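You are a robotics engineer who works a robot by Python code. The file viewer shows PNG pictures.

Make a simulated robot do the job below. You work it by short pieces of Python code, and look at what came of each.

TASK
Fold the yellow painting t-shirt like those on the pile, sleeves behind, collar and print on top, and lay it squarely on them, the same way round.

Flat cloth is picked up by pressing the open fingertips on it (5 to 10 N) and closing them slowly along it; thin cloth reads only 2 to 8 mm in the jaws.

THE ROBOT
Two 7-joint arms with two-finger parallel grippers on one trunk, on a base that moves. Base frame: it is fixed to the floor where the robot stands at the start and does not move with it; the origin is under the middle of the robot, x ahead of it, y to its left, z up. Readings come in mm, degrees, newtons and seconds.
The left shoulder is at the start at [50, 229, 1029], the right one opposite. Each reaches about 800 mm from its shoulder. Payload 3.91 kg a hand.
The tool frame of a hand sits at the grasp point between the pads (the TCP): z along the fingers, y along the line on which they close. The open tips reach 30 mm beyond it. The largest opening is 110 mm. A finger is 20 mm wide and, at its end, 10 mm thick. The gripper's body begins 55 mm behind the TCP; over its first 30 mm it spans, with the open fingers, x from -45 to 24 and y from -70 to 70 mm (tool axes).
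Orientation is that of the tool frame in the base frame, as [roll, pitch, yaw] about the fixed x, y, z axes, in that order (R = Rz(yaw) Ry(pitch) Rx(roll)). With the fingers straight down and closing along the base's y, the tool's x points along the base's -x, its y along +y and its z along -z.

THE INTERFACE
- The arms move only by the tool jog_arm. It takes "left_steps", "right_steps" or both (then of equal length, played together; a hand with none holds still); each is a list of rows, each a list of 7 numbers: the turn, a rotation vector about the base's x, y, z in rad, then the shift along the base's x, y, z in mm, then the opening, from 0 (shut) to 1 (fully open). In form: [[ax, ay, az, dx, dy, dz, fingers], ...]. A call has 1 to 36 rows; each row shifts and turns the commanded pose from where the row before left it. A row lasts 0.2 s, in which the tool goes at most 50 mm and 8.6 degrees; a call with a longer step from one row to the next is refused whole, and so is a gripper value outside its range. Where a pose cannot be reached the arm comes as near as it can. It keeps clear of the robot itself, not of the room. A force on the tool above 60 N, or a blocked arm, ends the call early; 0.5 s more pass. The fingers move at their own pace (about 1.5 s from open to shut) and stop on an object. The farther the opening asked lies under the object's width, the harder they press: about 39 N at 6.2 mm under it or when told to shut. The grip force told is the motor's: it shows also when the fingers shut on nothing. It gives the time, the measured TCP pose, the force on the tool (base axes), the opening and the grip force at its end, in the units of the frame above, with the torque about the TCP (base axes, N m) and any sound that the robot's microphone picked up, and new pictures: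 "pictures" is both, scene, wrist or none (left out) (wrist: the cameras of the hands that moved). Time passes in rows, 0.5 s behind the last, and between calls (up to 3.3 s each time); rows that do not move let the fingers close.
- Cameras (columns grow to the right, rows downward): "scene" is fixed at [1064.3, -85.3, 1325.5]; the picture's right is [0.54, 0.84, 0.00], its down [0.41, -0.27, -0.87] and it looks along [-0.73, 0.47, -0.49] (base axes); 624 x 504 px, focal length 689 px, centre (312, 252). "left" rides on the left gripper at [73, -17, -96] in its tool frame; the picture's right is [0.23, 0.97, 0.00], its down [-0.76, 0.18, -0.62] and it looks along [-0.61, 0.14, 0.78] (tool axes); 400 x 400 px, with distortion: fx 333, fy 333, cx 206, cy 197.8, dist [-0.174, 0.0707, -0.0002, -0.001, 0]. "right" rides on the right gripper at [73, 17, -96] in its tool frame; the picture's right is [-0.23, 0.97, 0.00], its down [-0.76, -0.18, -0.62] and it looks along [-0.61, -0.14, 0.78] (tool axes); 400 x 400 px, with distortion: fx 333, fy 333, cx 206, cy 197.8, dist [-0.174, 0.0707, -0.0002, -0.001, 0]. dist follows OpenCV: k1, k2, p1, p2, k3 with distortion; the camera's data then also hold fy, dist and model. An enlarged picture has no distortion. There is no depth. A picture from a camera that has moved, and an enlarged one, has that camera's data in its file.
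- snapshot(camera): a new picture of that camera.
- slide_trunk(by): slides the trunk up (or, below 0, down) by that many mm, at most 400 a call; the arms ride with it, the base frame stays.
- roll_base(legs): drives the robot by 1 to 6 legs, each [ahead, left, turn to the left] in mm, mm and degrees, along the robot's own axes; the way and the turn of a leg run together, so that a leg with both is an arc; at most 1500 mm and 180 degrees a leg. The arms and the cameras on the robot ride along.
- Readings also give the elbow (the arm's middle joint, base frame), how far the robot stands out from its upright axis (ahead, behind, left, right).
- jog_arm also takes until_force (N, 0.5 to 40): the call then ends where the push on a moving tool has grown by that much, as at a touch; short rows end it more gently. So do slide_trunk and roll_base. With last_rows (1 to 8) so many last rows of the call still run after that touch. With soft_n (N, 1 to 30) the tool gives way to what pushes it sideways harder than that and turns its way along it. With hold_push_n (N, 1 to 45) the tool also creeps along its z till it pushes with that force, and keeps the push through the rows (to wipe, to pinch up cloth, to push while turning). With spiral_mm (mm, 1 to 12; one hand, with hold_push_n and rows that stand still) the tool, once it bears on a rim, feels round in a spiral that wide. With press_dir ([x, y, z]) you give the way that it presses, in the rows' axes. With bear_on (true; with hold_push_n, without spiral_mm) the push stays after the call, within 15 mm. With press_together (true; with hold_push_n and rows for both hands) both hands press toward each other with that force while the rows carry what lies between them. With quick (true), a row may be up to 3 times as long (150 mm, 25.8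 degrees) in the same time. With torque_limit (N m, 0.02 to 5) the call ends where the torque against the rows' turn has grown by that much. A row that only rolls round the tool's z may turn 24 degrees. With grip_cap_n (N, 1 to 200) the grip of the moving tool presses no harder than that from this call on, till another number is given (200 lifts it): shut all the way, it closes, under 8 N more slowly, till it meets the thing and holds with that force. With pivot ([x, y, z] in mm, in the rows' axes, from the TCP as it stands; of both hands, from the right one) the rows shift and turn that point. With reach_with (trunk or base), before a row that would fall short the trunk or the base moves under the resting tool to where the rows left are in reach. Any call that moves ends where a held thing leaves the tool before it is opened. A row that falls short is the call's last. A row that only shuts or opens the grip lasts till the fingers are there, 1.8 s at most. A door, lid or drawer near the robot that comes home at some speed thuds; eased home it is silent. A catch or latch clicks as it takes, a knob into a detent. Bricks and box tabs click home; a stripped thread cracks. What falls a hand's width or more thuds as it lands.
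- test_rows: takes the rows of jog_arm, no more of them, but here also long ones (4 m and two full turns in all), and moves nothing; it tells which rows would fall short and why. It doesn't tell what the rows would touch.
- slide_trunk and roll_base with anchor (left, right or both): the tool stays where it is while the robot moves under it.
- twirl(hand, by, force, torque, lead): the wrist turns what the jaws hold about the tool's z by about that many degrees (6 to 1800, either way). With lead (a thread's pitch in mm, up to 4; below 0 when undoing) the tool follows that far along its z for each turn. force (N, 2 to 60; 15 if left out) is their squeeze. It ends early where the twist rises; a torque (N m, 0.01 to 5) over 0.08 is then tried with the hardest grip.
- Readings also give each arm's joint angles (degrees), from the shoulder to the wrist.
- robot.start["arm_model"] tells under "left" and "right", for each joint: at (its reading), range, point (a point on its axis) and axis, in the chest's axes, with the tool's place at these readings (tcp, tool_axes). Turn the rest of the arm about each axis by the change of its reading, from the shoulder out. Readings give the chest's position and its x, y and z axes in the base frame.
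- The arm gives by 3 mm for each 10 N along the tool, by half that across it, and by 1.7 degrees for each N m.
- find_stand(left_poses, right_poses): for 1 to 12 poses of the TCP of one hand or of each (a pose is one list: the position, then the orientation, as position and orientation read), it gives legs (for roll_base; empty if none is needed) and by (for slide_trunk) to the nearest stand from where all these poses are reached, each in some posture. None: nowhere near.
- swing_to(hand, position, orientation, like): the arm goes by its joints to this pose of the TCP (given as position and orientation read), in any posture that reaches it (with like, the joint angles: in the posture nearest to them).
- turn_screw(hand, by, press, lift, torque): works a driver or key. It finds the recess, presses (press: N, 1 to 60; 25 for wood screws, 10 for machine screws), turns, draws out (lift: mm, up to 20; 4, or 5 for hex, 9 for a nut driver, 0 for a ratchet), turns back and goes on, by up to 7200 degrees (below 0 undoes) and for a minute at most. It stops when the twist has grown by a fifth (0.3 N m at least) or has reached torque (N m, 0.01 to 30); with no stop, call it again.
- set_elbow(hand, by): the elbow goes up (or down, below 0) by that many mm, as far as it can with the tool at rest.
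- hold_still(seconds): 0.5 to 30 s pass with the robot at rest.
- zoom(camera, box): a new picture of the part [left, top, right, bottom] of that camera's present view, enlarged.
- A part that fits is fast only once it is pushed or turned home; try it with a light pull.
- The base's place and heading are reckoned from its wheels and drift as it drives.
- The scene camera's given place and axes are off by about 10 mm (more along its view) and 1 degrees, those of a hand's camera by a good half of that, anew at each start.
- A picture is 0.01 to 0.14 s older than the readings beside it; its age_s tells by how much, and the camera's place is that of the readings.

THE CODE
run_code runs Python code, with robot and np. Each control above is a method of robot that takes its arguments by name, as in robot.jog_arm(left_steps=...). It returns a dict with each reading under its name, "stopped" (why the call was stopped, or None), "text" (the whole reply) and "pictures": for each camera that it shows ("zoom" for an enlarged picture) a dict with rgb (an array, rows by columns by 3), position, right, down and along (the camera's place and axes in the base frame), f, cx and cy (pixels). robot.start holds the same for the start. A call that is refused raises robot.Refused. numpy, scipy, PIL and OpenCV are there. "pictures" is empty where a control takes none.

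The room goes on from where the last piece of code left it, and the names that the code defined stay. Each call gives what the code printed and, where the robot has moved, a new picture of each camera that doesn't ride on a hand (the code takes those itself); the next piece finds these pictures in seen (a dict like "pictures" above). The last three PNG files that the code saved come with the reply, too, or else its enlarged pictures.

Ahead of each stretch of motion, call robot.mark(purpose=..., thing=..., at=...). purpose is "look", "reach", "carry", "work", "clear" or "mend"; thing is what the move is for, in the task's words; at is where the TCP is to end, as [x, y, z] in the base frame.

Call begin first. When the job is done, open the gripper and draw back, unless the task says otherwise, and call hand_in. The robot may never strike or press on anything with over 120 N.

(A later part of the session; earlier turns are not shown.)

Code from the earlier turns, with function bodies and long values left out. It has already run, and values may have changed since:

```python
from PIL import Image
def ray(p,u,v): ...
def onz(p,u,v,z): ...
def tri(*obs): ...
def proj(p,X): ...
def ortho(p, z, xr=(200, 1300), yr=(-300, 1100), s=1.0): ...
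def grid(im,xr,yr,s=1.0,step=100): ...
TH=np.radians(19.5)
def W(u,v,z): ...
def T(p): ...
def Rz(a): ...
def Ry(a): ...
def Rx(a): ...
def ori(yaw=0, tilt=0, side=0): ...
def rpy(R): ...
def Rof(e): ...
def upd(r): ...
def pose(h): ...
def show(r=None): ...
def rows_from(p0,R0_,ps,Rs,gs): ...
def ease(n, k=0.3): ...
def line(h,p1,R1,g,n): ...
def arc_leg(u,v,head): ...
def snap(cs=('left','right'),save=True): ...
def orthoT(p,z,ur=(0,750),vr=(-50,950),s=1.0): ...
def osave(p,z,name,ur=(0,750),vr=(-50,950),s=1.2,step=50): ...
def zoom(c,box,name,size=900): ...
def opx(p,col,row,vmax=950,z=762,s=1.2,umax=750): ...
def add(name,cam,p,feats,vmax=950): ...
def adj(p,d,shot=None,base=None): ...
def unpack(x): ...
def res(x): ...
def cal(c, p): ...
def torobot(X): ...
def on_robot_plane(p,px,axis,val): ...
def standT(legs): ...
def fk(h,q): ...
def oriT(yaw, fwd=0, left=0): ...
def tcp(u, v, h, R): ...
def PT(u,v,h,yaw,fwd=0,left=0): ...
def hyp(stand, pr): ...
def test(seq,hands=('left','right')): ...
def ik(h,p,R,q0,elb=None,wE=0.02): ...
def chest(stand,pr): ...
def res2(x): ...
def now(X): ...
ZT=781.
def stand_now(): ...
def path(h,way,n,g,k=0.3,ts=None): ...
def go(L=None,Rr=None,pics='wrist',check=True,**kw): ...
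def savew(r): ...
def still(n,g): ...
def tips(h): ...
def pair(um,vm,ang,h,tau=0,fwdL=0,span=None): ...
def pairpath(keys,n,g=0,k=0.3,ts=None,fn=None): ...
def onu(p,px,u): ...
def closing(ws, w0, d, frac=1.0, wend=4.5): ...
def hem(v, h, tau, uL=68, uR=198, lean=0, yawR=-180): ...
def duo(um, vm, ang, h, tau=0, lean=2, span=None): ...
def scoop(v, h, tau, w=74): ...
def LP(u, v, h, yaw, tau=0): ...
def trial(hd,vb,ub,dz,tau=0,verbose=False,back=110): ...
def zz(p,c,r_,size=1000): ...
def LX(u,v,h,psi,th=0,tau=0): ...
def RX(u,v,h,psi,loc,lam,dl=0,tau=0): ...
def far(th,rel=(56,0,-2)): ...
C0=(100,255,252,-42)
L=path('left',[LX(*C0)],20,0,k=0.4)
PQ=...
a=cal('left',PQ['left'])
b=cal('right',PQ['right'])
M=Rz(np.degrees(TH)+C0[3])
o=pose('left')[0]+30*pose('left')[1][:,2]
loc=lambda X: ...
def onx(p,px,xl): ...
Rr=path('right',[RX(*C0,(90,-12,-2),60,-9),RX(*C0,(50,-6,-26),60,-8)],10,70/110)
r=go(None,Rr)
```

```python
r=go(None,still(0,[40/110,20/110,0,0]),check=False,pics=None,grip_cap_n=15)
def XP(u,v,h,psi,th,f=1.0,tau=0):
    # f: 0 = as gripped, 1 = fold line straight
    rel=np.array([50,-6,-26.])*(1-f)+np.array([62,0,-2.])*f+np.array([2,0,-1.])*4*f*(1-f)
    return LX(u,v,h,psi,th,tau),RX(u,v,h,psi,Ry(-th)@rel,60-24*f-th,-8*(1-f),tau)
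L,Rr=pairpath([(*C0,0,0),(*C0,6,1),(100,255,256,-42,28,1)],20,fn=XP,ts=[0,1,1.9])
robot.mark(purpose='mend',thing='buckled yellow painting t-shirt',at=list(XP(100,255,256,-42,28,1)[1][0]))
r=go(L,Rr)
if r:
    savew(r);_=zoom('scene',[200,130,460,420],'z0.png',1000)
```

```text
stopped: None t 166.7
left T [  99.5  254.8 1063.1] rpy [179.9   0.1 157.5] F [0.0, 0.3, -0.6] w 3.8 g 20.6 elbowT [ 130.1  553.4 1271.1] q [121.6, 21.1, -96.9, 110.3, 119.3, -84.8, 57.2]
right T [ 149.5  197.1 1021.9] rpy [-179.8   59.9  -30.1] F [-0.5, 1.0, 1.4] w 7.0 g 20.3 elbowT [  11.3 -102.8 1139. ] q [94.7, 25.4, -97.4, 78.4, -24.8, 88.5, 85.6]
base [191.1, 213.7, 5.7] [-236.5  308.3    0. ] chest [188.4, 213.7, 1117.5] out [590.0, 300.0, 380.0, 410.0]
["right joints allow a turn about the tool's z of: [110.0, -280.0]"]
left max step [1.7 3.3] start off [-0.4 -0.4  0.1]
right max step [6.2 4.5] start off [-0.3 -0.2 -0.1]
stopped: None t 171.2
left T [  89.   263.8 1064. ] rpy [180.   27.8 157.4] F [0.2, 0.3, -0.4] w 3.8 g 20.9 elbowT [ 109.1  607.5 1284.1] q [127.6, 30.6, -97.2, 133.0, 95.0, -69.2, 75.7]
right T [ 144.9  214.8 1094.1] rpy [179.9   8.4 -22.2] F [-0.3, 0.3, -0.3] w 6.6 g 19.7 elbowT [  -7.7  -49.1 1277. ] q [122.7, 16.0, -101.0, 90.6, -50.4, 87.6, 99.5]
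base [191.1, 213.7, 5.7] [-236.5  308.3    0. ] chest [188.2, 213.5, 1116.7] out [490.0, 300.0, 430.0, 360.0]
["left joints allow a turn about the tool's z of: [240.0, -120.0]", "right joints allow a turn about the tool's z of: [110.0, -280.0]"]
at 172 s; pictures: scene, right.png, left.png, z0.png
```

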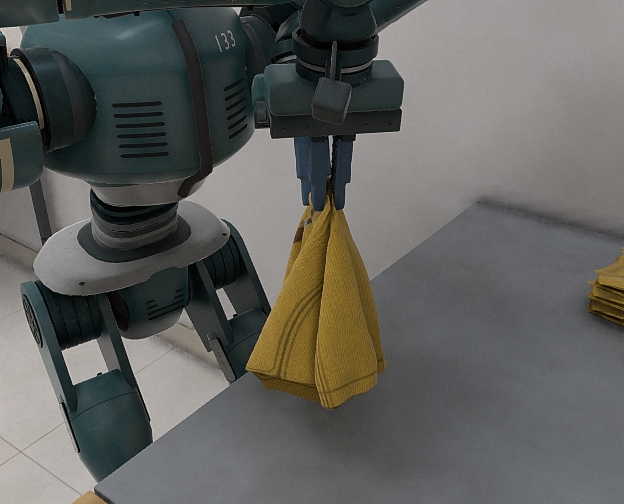

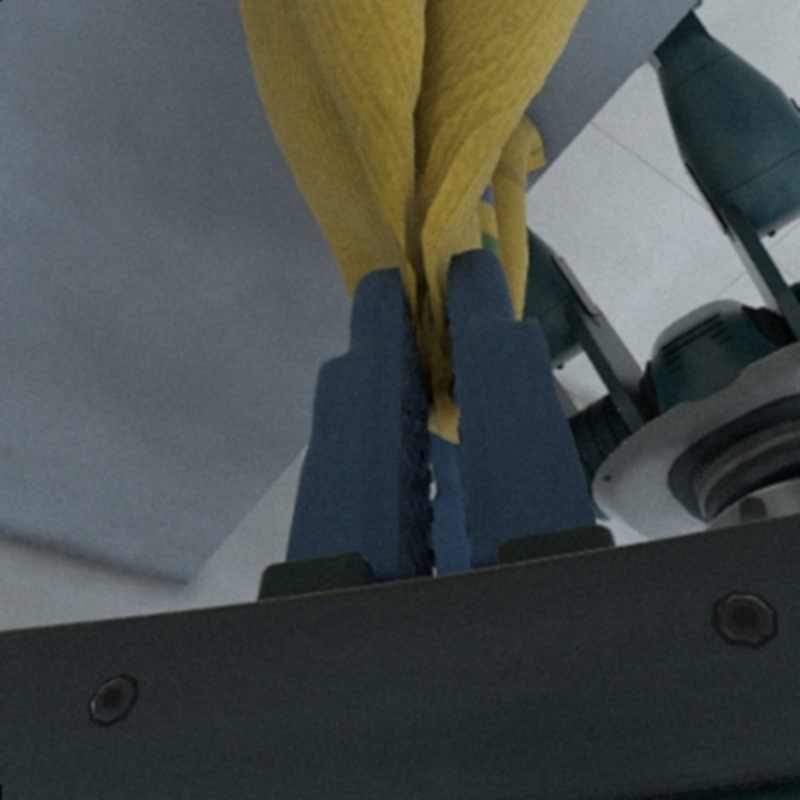

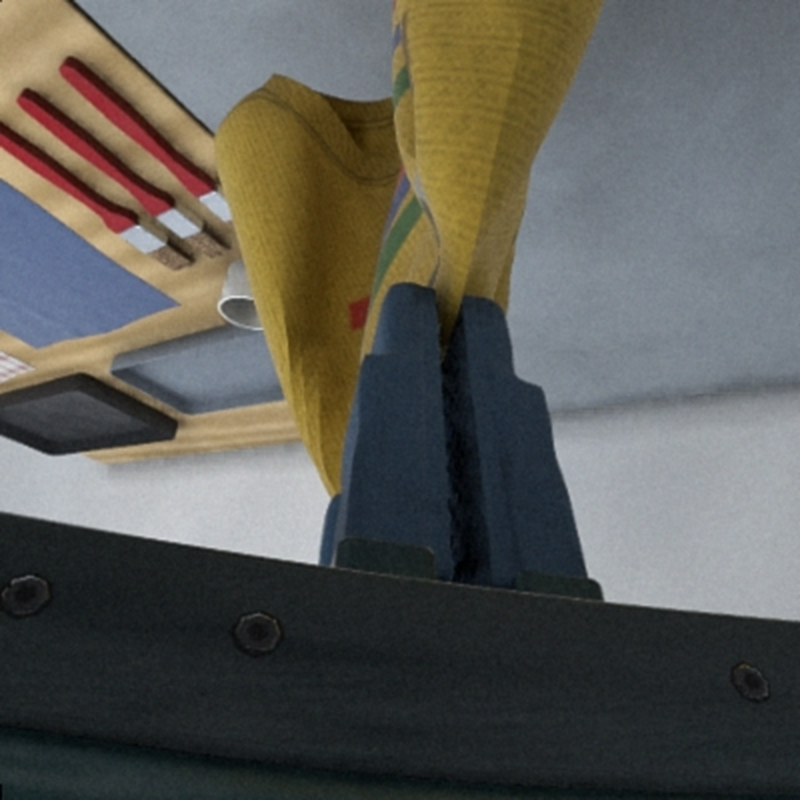

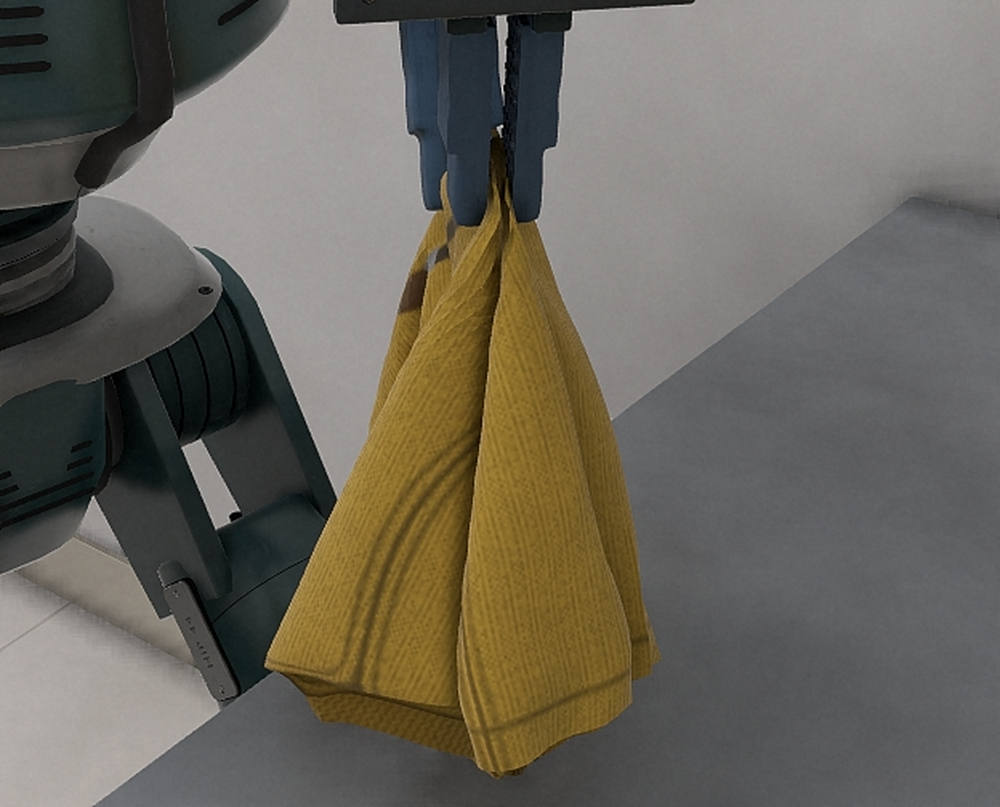

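```python
L,Rr=pairpath([(100,255,256,-42,28,1),(100,255,250,-42,8,1)],12,fn=XP)
r=go(L,Rr)
if r:
    savew(r);_=zoom('scene',[200,130,460,420],'z0.png',1000)
```

```text
left max step [1.2 2.1] start off [-0.3 -0.7  0.5]
right max step [3.6 2.1] start off [0.5 0.1 0.1]
stopped: None t 174.8
left T [  97.2  258.  1060.8] rpy [179.9   8.2 157.4] F [-0.1, 0.3, -0.6] w 3.8 g 20.7 elbowT [ 125.   572.1 1273.1] q [123.0, 24.4, -96.6, 117.3, 112.9, -79.6, 61.6]
right T [ 156.5  204.6 1063.3] rpy [180.   28.  -22.7] F [-0.7, 0.6, 0.4] w 6.6 g 19.8 elbowT [  11.8  -68.7 1222.2] q [111.3, 19.0, -99.5, 82.8, -41.8, 89.8, 91.2]
base [191.1, 213.7, 5.7] [-236.5  308.3    0. ] chest [188.2, 213.6, 1116.7] out [540.0, 300.0, 400.0, 380.0]
["left joints allow a turn about the tool's z of: [240.0, -150.0]", "right joints allow a turn about the tool's z of: [110.0, -280.0]"]
at 175 s; pictures: scene, right.png, left.png, z0.png
```

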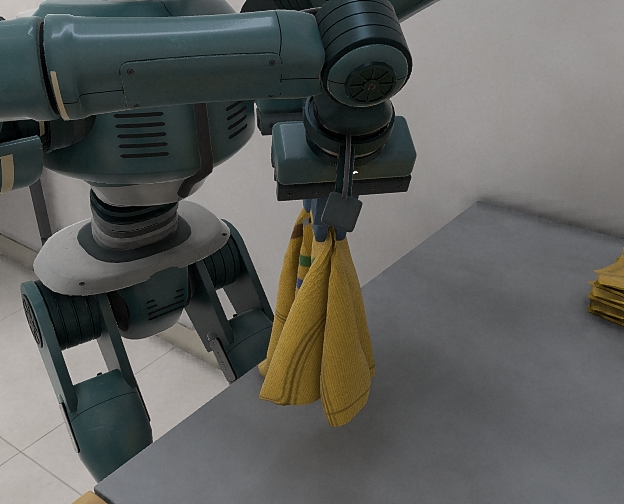

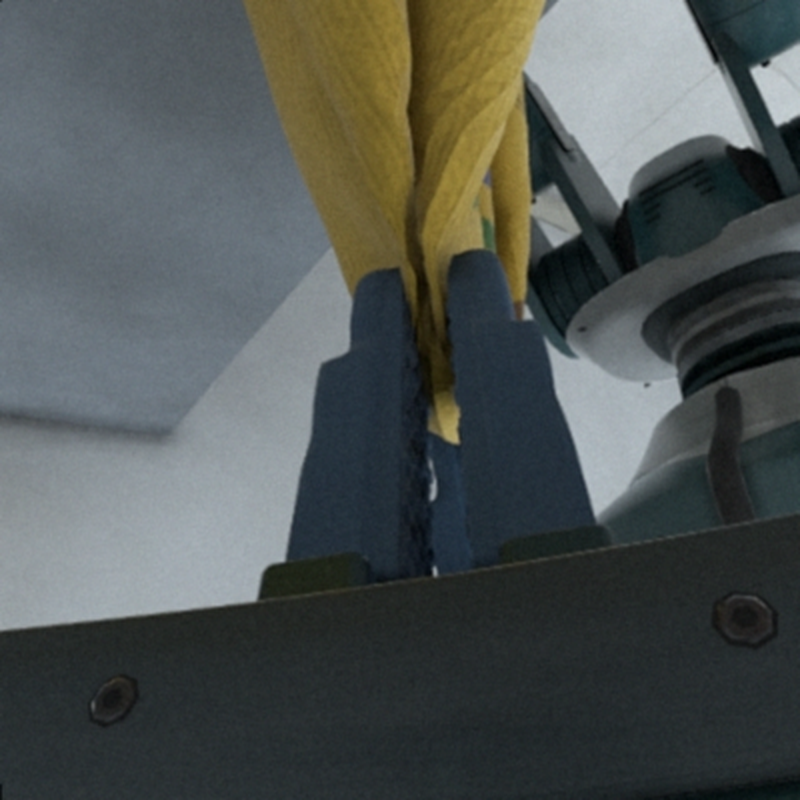

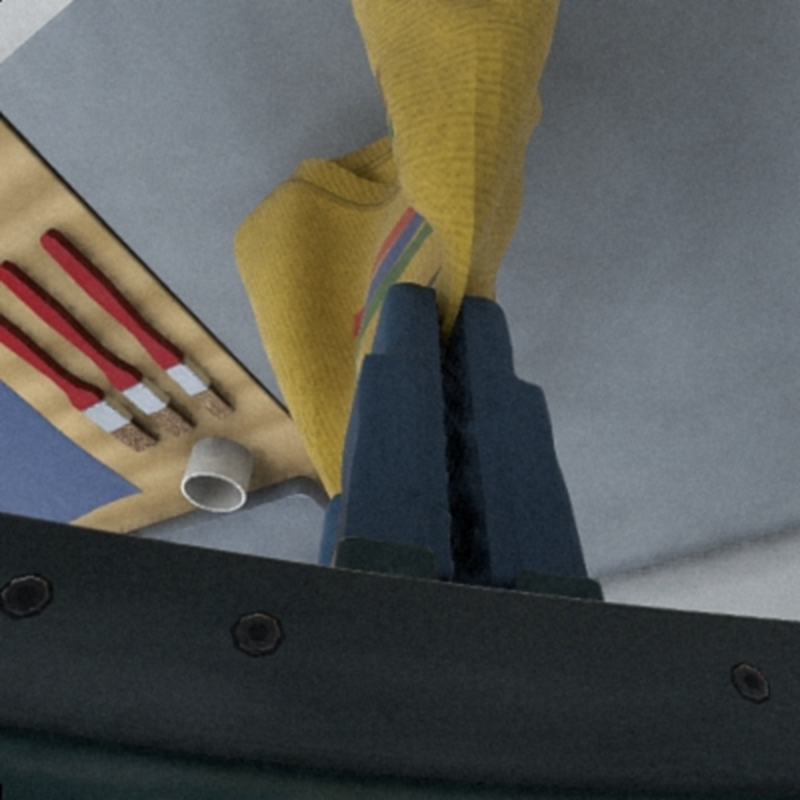

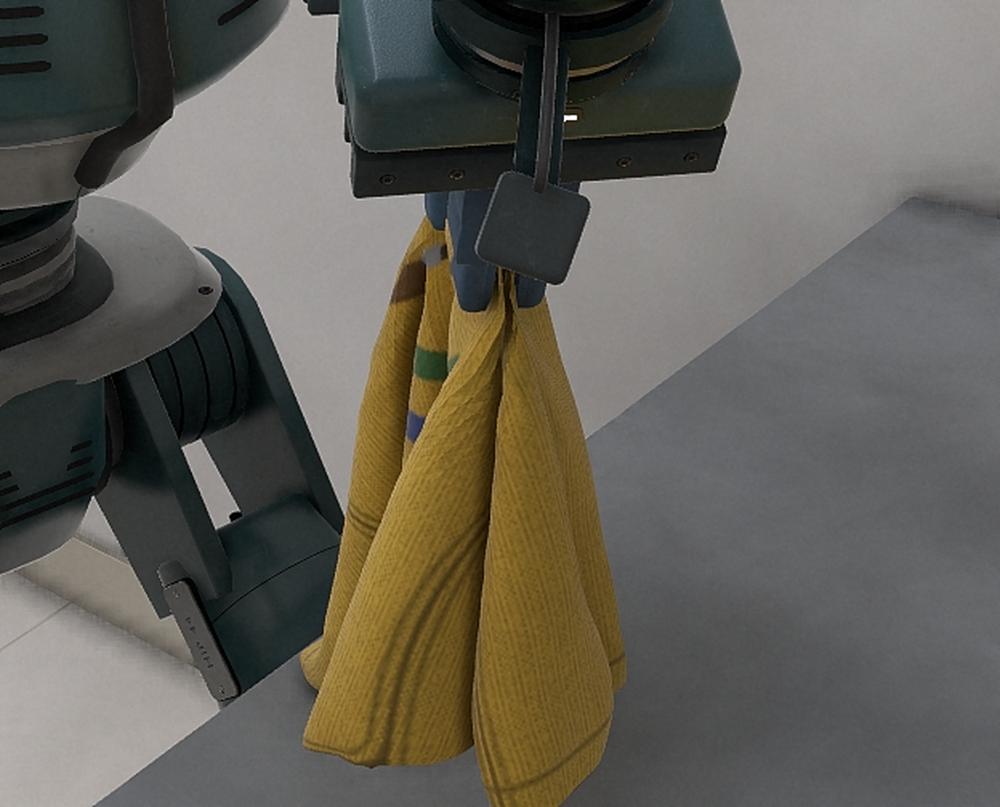

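```python
ZS4=zoom('scene',[220,190,420,440],'z0.png',1000);PR=snap(save=False)
p=robot.zoom(camera='left',box=[90,0,310,220])['pictures']['zoom'];ZL4=p
Image.fromarray(p['rgb']).resize((900,900),Image.LANCZOS).save('z1.png')
p=robot.zoom(camera='right',box=[90,0,330,240])['pictures']['zoom'];ZR4=p
Image.fromarray(p['rgb']).resize((900,900),Image.LANCZOS).save('z2.png')
o=pose('left')[0]+30*pose('left')[1][:,2]
print('right tips local',loc(pose('right')[0]+30*pose('right')[1][:,2]))
```

```text
right tips local [61.4  0.   5.7]
at 175 s; pictures: z0.png, z1.png, z2.png
```

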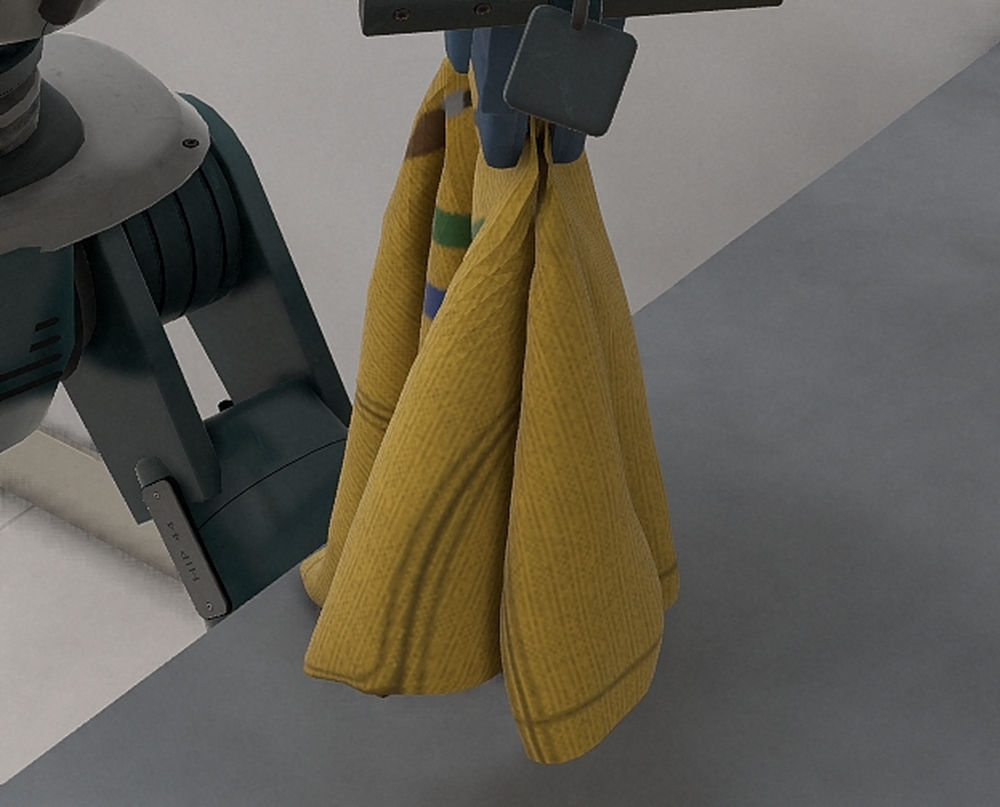

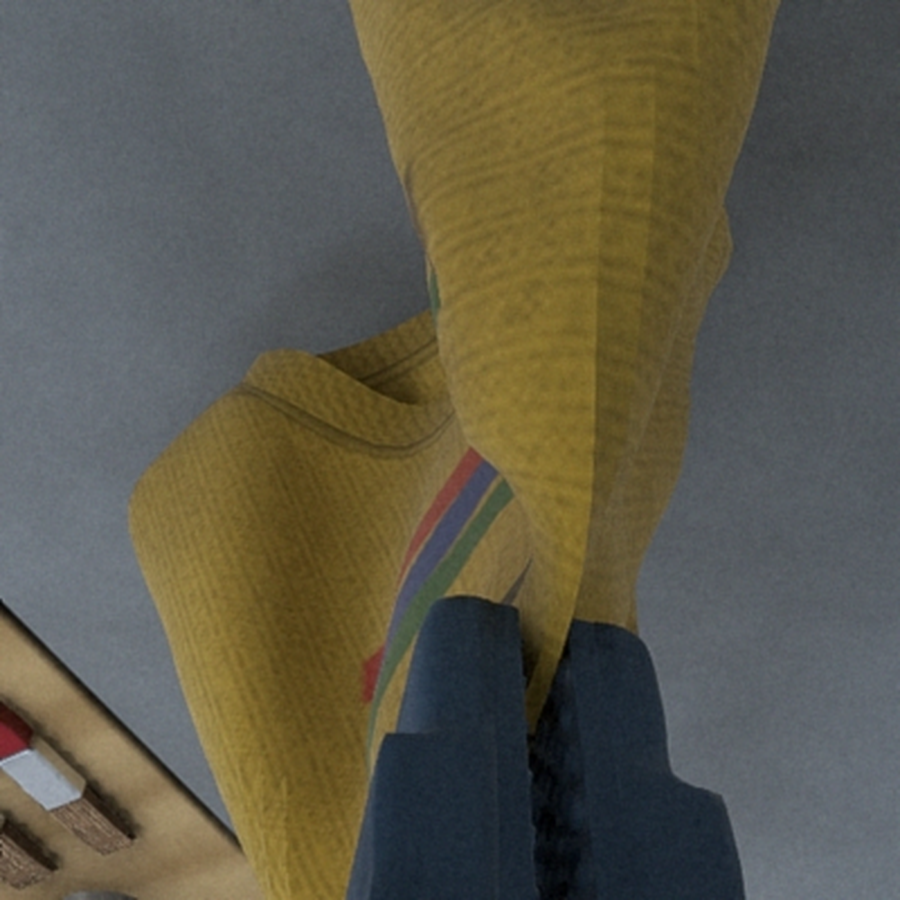

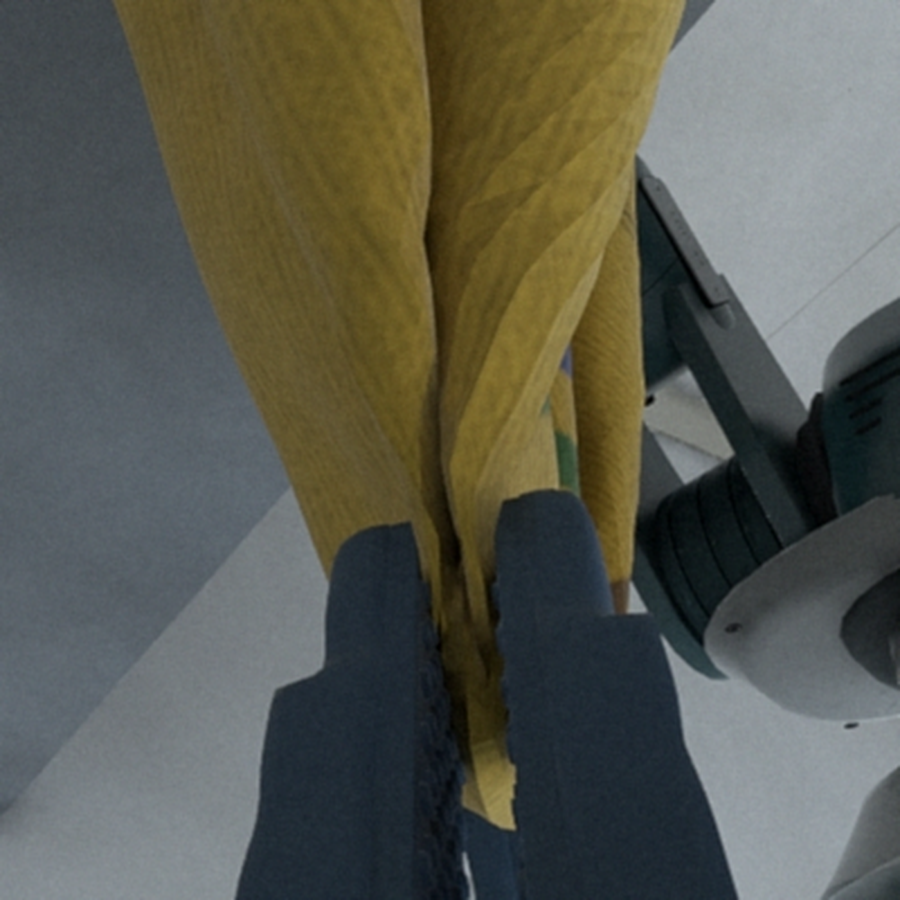

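```python
a=cal('scene',ZS4);b=cal('left',ZL4);k=624/1000;k2=400/900
for nm,pa,pb in[('far shoulder corner',(305,668),(135,497)),('far collar tip',(385,696),(265,352))]:
    x,e=tri((a,pa[0]*k,pa[1]*k),(b,pb[0]*k2,pb[1]*k2));print(nm,loc(x),e)
def onzl(p,px,zl):
    oo,d=ray(p,*px);oo=loc(oo);d=M.T@d;return (oo+d*(zl-oo[2])/d[2])
for nm,px in[('hem flap seam',(535,762)),('hem flap mid',(610,735)),('hem side fold',(658,668)),('hem body',(676,600)),('shoulder',(305,668)),('armhole top',(385,690)),('sleeve top edge',(500,675)),('near shoulder',(305,580))]:
    print(nm,[onzl(a,(px[0]*k,px[1]*k),z)[:2] for z in(-170,-185,-200,-215)])
for nm,px in[('shoulder',(135,497)),('collar tip',(265,352)),('collar mid',(430,312)),('neck front',(400,455)),('hem silhouette',(730,230))]:
    print(nm,[onzl(b,(px[0]*k2,px[1]*k2),z)[:2] for z in(-150,-185,-200,-215)])
print('scene cam local',loc(a['position']),'left cam',loc(b['position']))
```

```text
far shoulder corner [  93.7  -75.5 -156.2] [0.5, 0.5]
far collar tip [  68.3  -49.4 -193.7] [2.1, 2.1]
hem flap seam [array([133.6,  -9.4]), array([117.7,  -6.2]), array([101.8,  -3. ]), array([86. ,  0.2])]
hem flap mid [array([126.1,  15.8]), array([110. ,  19.8]), array([93.9, 23.8]), array([77.8, 27.7])]
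hem side fold [array([98.4, 38. ]), array([81.4, 42.7]), array([64.5, 47.4]), array([47.5, 52. ])]
hem body [array([66.1, 52.3]), array([48.1, 57.4]), array([30.1, 62.5]), array([12.1, 67.6])]
shoulder [array([ 77.5, -74. ]), array([ 59.9, -72.8]), array([ 42.2, -71.7]), array([ 24.6, -70.5])]
armhole top [array([ 92.7, -50. ]), array([ 75.6, -48.1]), array([ 58.4, -46.2]), array([ 41.2, -44.3])]
sleeve top edge [array([ 92.4, -12.7]), array([75.2, -9.6]), array([58.1, -6.5]), array([40.9, -3.4])]
near shoulder [array([ 32.4, -69.2]), array([ 13.4, -67.9]), array([ -5.7, -66.6]), array([-24.8, -65.3])]
shoulder [array([ 89.3, -74.8]), array([113.8, -81.5]), array([124.3, -84.4]), array([134.8, -87.3])]
collar tip [array([ 44.8, -47.6]), array([ 63.4, -50.7]), array([ 71.4, -52.1]), array([ 79.3, -53.4])]
collar mid [array([ 27.4, -13.8]), array([ 43.8, -12.4]), array([ 50.8, -11.9]), array([ 57.7, -11.3])]
neck front [array([ 62.9, -14. ]), array([ 83.9, -12.7]), array([ 92.9, -12.1]), array([101.9, -11.6])]
hem silhouette [array([-3.5, 42.5]), array([ 8.7, 51.3]), array([13.9, 55.1]), array([19.2, 58.8])]
scene cam local [ 638.2 -110.5  306.8] left cam [-96.1 -23.9 115. ]
at 175 s; pictures: none, as the robot has not moved
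```

```python
seqk=[(100,380,245,-90,9,1),(105,380,205,-90,9,1),(190,380,130,-90,6,1),(300,380,35,-90,0,1)]
st=stand_now()[:3]+(0,)
print(test([(st,*XP(*q)) for q in seqk]))
L,Rr=pairpath([(100,255,250,-42,8,1),(100,330,246,-70,9,1),(102,380,225,-90,9,1),(125,380,185,-90,9,1),(165,380,150,-90,8,1)],34,fn=XP,k=0.2,ts=[0,1.2,2.3,3,3.7])
robot.mark(purpose='mend',thing='buckled yellow painting t-shirt',at=list(XP(*seqk[-1])[0][0]))
r=go(L,Rr)
if r:
    savew(r);_=zoom('scene',[290,190,530,420],'z0.png',1000)
```

```text
every row is in reach
left max step [10.   3.1] start off [0.2 0.2 0.1]
right max step [10.   3.1] start off [ 0.1  0.3 -0.8]
stopped: None t 182.3
left T [165.5 384.5 960.2] rpy [-180.     8.2  109.6] F [-0.1, 0.1, -0.2] w 3.8 g 20.3 elbowT [ 106.7  706.  1164.9] q [104.6, 53.1, -100.5, 123.5, 99.0, -78.2, -7.6]
right T [164.7 304.4 964.4] rpy [-179.9   27.6  -70.3] F [0.2, 0.6, 0.6] w 6.6 g 20.1 elbowT [  24.2  -27.6 1237.8] q [114.6, 10.5, -115.6, 97.8, -49.9, 44.0, 144.0]
base [191.1, 213.7, 5.7] [-236.5  308.3    0. ] chest [188.3, 213.6, 1117.8] out [460.0, 300.0, 530.0, 330.0]
["left joints allow a turn about the tool's z of: [160.0, -180.0]", "right joints allow a turn about the tool's z of: [80.0, -330.0]"]
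at 182 s; pictures: scene, right.png, left.png, z0.png
```

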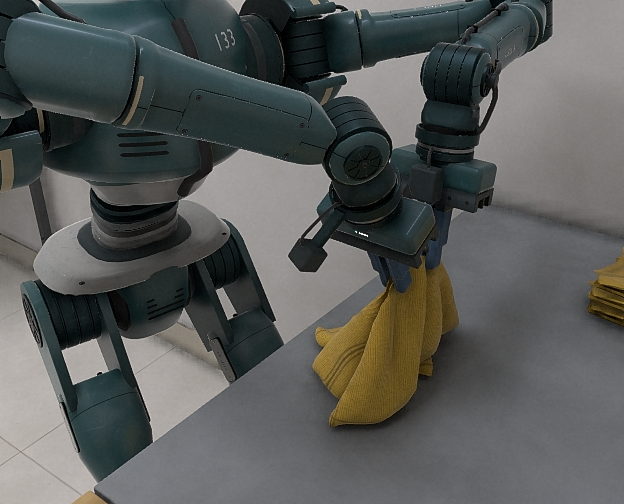

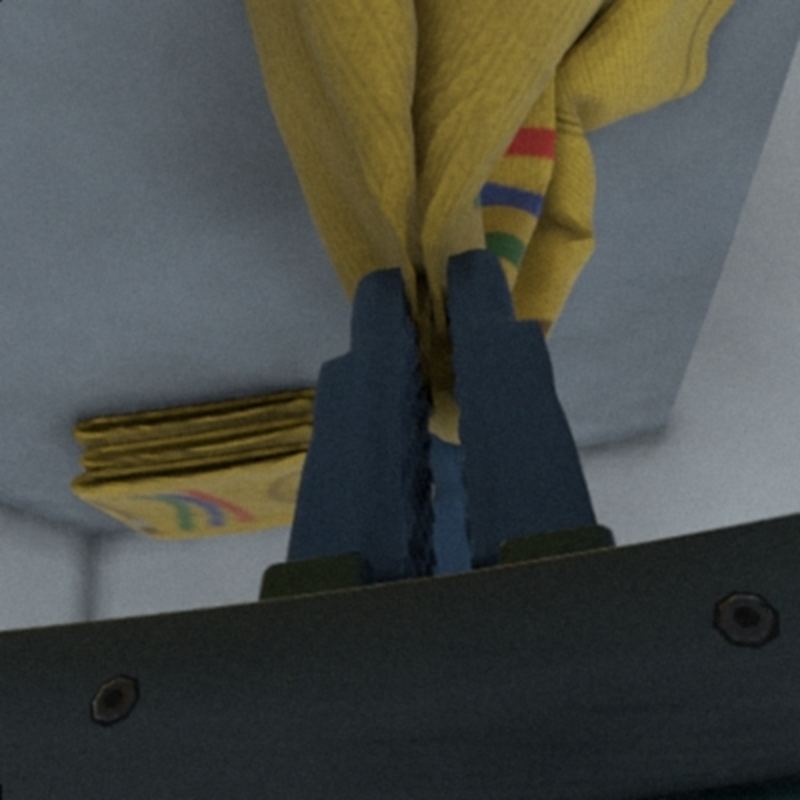

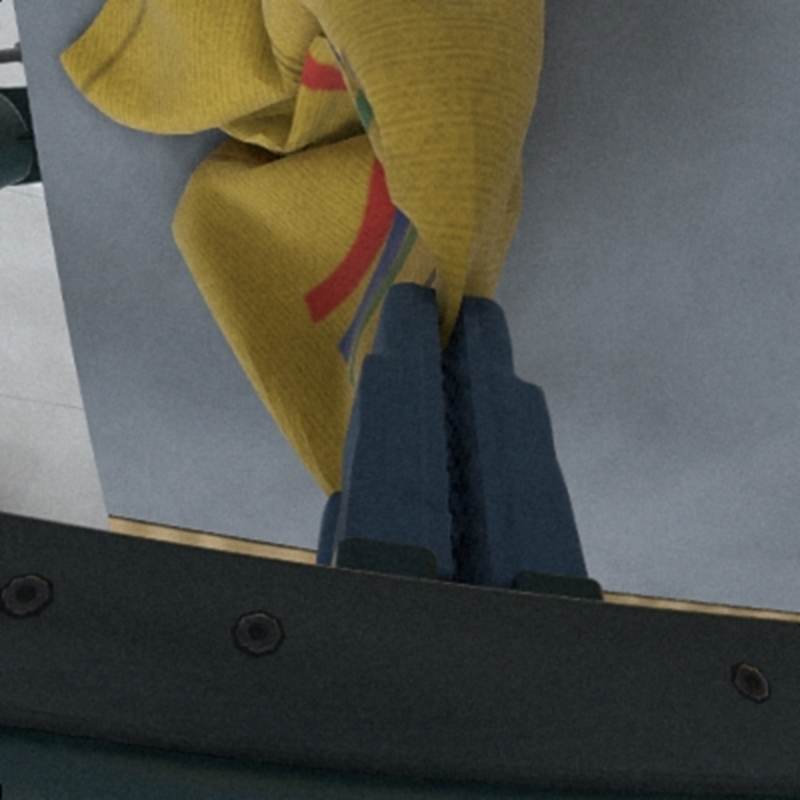

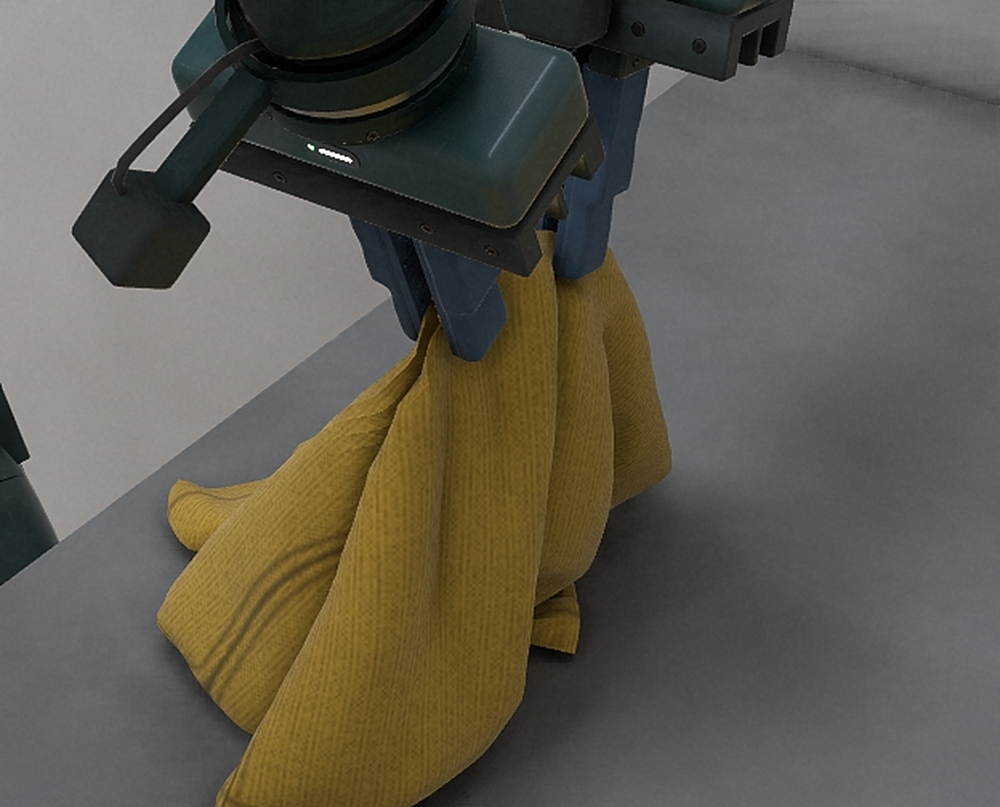

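```python
import inspect
P=snap(('left','right','scene'))
show()
print(tips('left'),tips('right'))
sc=cal('scene',P['scene'])
for q in [(165,380,150),(100,360,0),(0,300,0),(300,500,0)]:
    print(q,proj(sc,W(q[0],q[1],ZT+q[2])))
```

```text
left T [165.5 384.5 960.2] rpy [-180.     8.2  109.6] F [-0.1, 0.1, -0.2] w 3.8 g 20.3 elbowT [ 106.7  706.  1164.9] q [104.6, 53.1, -100.5, 123.5, 99.0, -78.2, -7.6]
right T [164.7 304.4 964.4] rpy [-179.9   27.6  -70.3] F [0.2, 0.6, 0.6] w 6.6 g 20.1 elbowT [  24.2  -27.6 1237.8] q [114.6, 10.5, -115.6, 97.8, -49.9, 44.0, 144.0]
base [191.1, 213.7, 5.7] [-236.5  308.3    0. ] chest [188.3, 213.6, 1117.8] out [460.0, 300.0, 530.0, 330.0]
[165.5 380.2 149.5] [164.7 318.3 156.8]
(165, 380, 150) [[423.9 266.6]]
(100, 360, 0) [[365.4 356.6]]
(0, 300, 0) [[278.1 350.7]]
(300, 500, 0) [[553.9 361.3]]
at 182 s; pictures: left.png, right.png, scene.png
```

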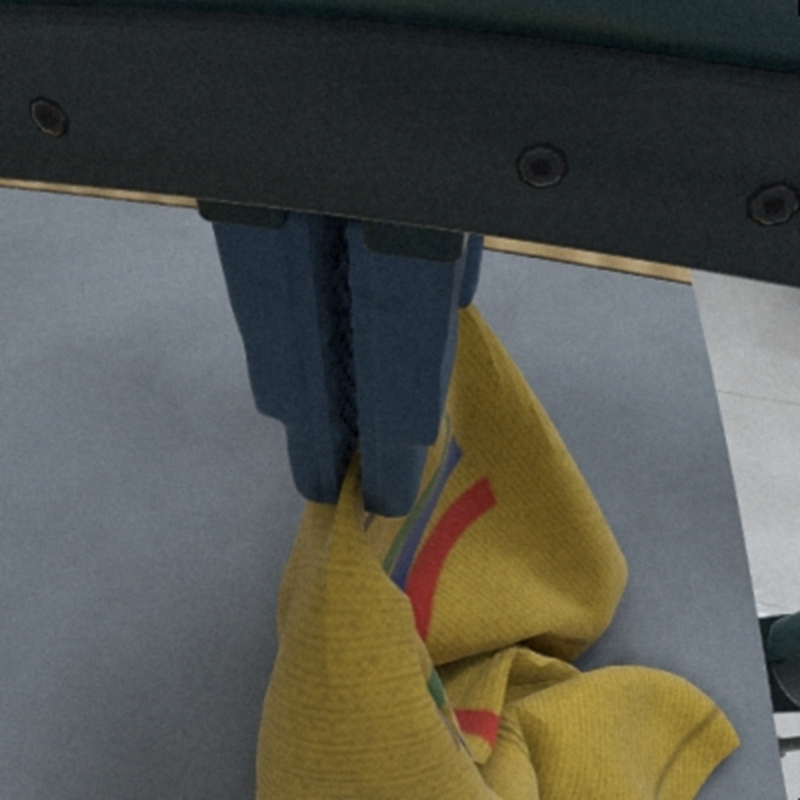

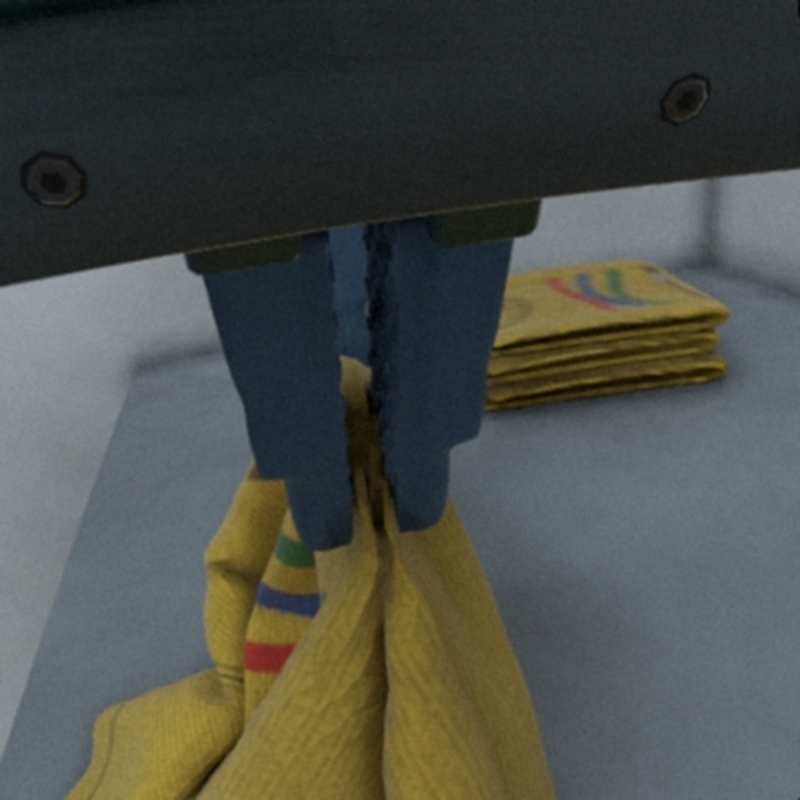

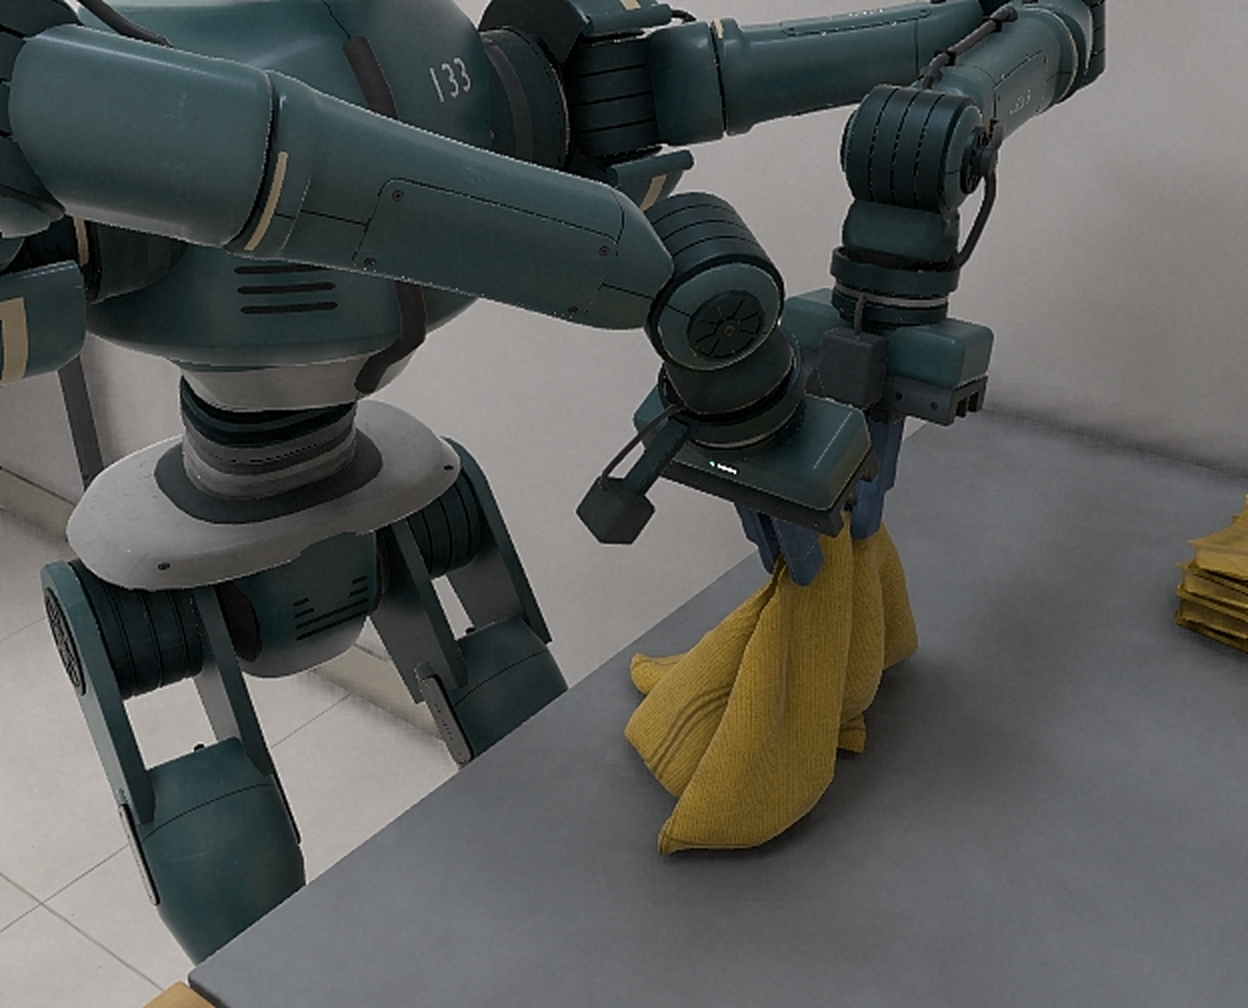

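```python
zs=zoom('scene',[295,235,495,435],'zs.png',1000)
zl=zoom('left',[0,0,290,290],'zl.png',900)
zr=zoom('right',[110,0,400,290],'zr.png',900)
```

```text
at 182 s; pictures: zs.png, zl.png, zr.png
```

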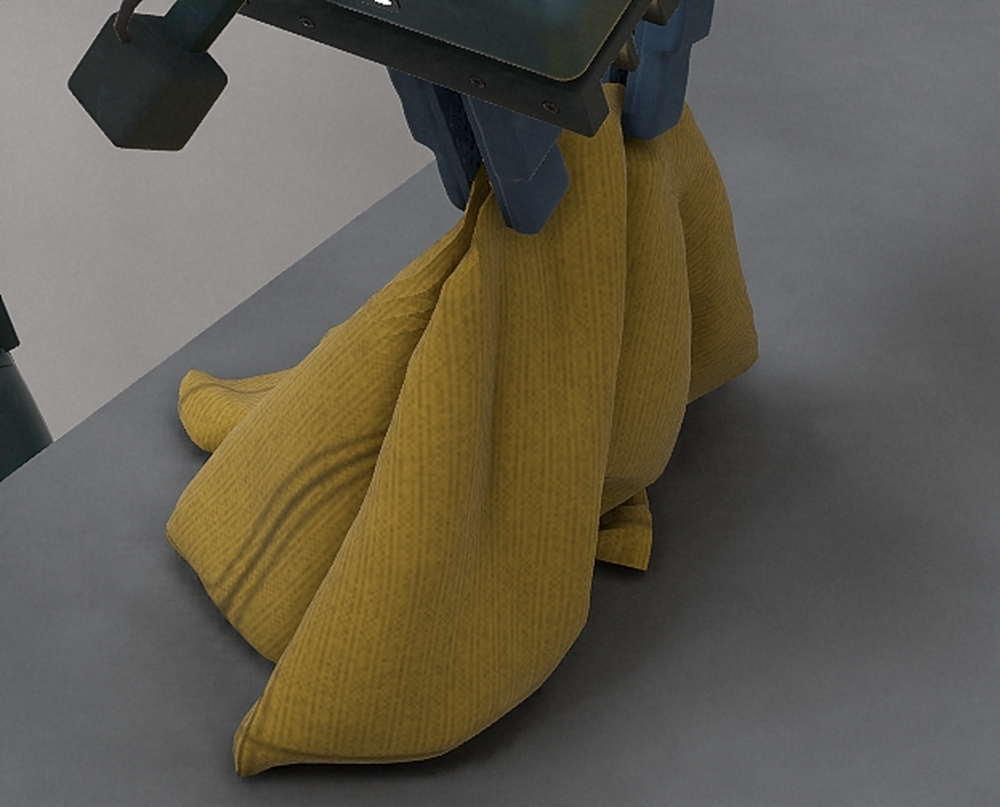

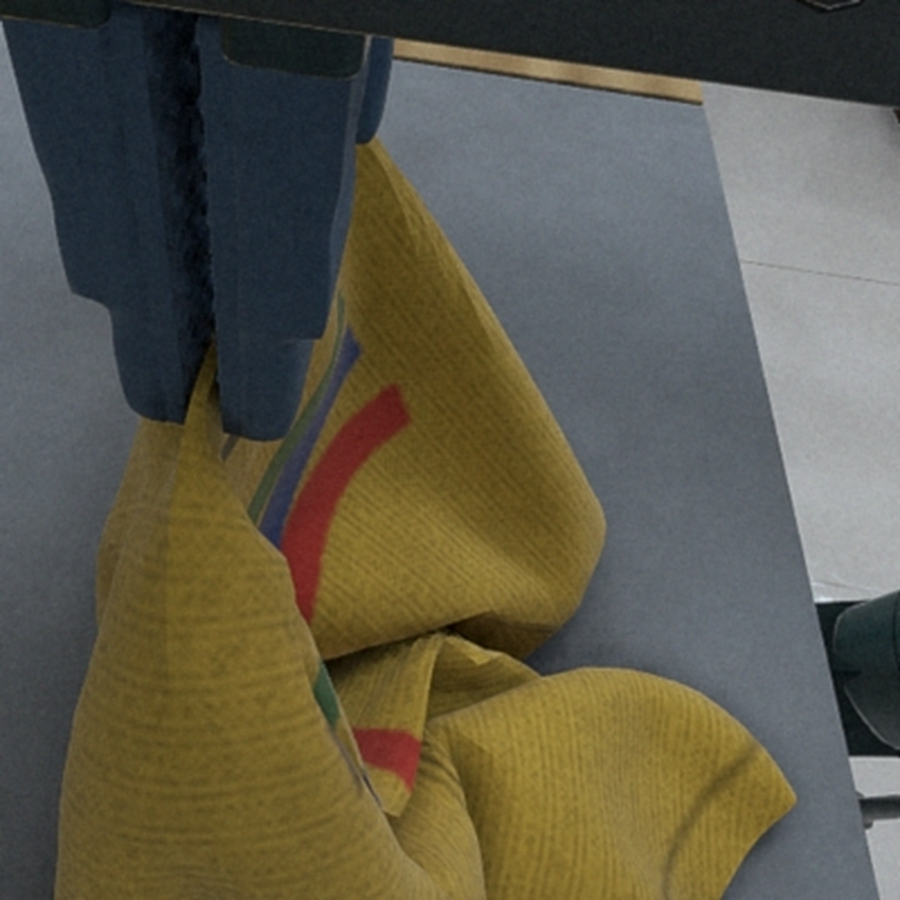

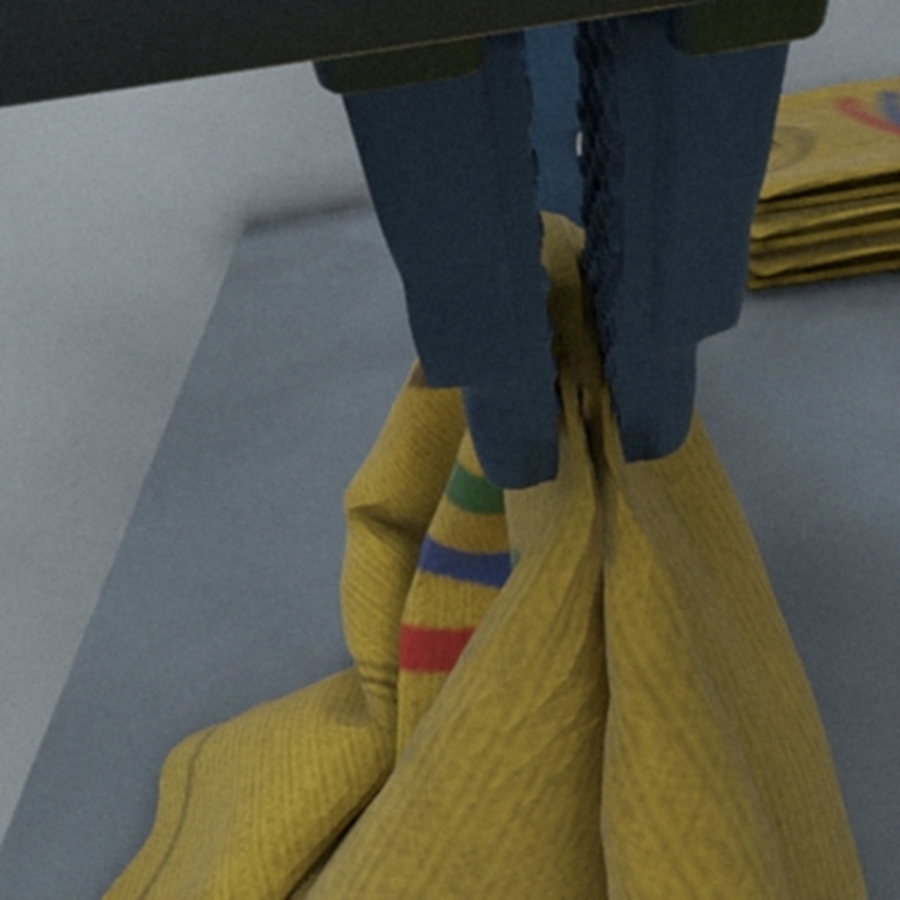

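```python
robot.mark(purpose='mend',thing='yellow painting t-shirt',at=[float(x) for x in XP(310,380,32,-90,0,1)[0][0]])
L,Rr=pairpath([(165,380,150,-90,8,1),(205,380,135,-90,6,1),(310,380,32,-90,0,1)],9,0,fn=XP)
r=go(L,Rr,pics='wrist')
if r is not None:
    P=snap(('left','right'))
    zs=zoom('scene',[300,200,560,440],'zs.png',1000)
```

```text
left max step [27.8  1.3] start off [ 0.4  0.5 -0.5]
right max step [29.   1.3] start off [-0.4  0.   0.3]
stopped: None t 184.7
left T [309.8 379.6 844. ] rpy [-179.9   -0.1  109.4] F [-0.2, -0.1, 0.1] w 3.8 g 20.4 elbowT [ 155.2  624.  1114.9] q [90.8, 36.1, -106.5, 84.8, 92.2, -74.2, -28.6]
right T [309.6 300.  835.5] rpy [180.   36.4 -70.6] F [0.1, 0.6, 0.9] w 6.6 g 20.5 elbowT [  62.8   39.2 1077. ] q [83.7, -3.0, -109.0, 45.4, -45.1, 55.3, 108.5]
base [191.1, 213.7, 5.7] [-236.5  308.3    0. ] chest [188.5, 213.3, 1117.2] out [610.0, 300.0, 470.0, 300.0]
["left joints allow a turn about the tool's z of: [140.0, -200.0]", "right joints allow a turn about the tool's z of: [70.0, -280.0]"]
at 185 s; pictures: scene, left.png, right.png, zs.png
```

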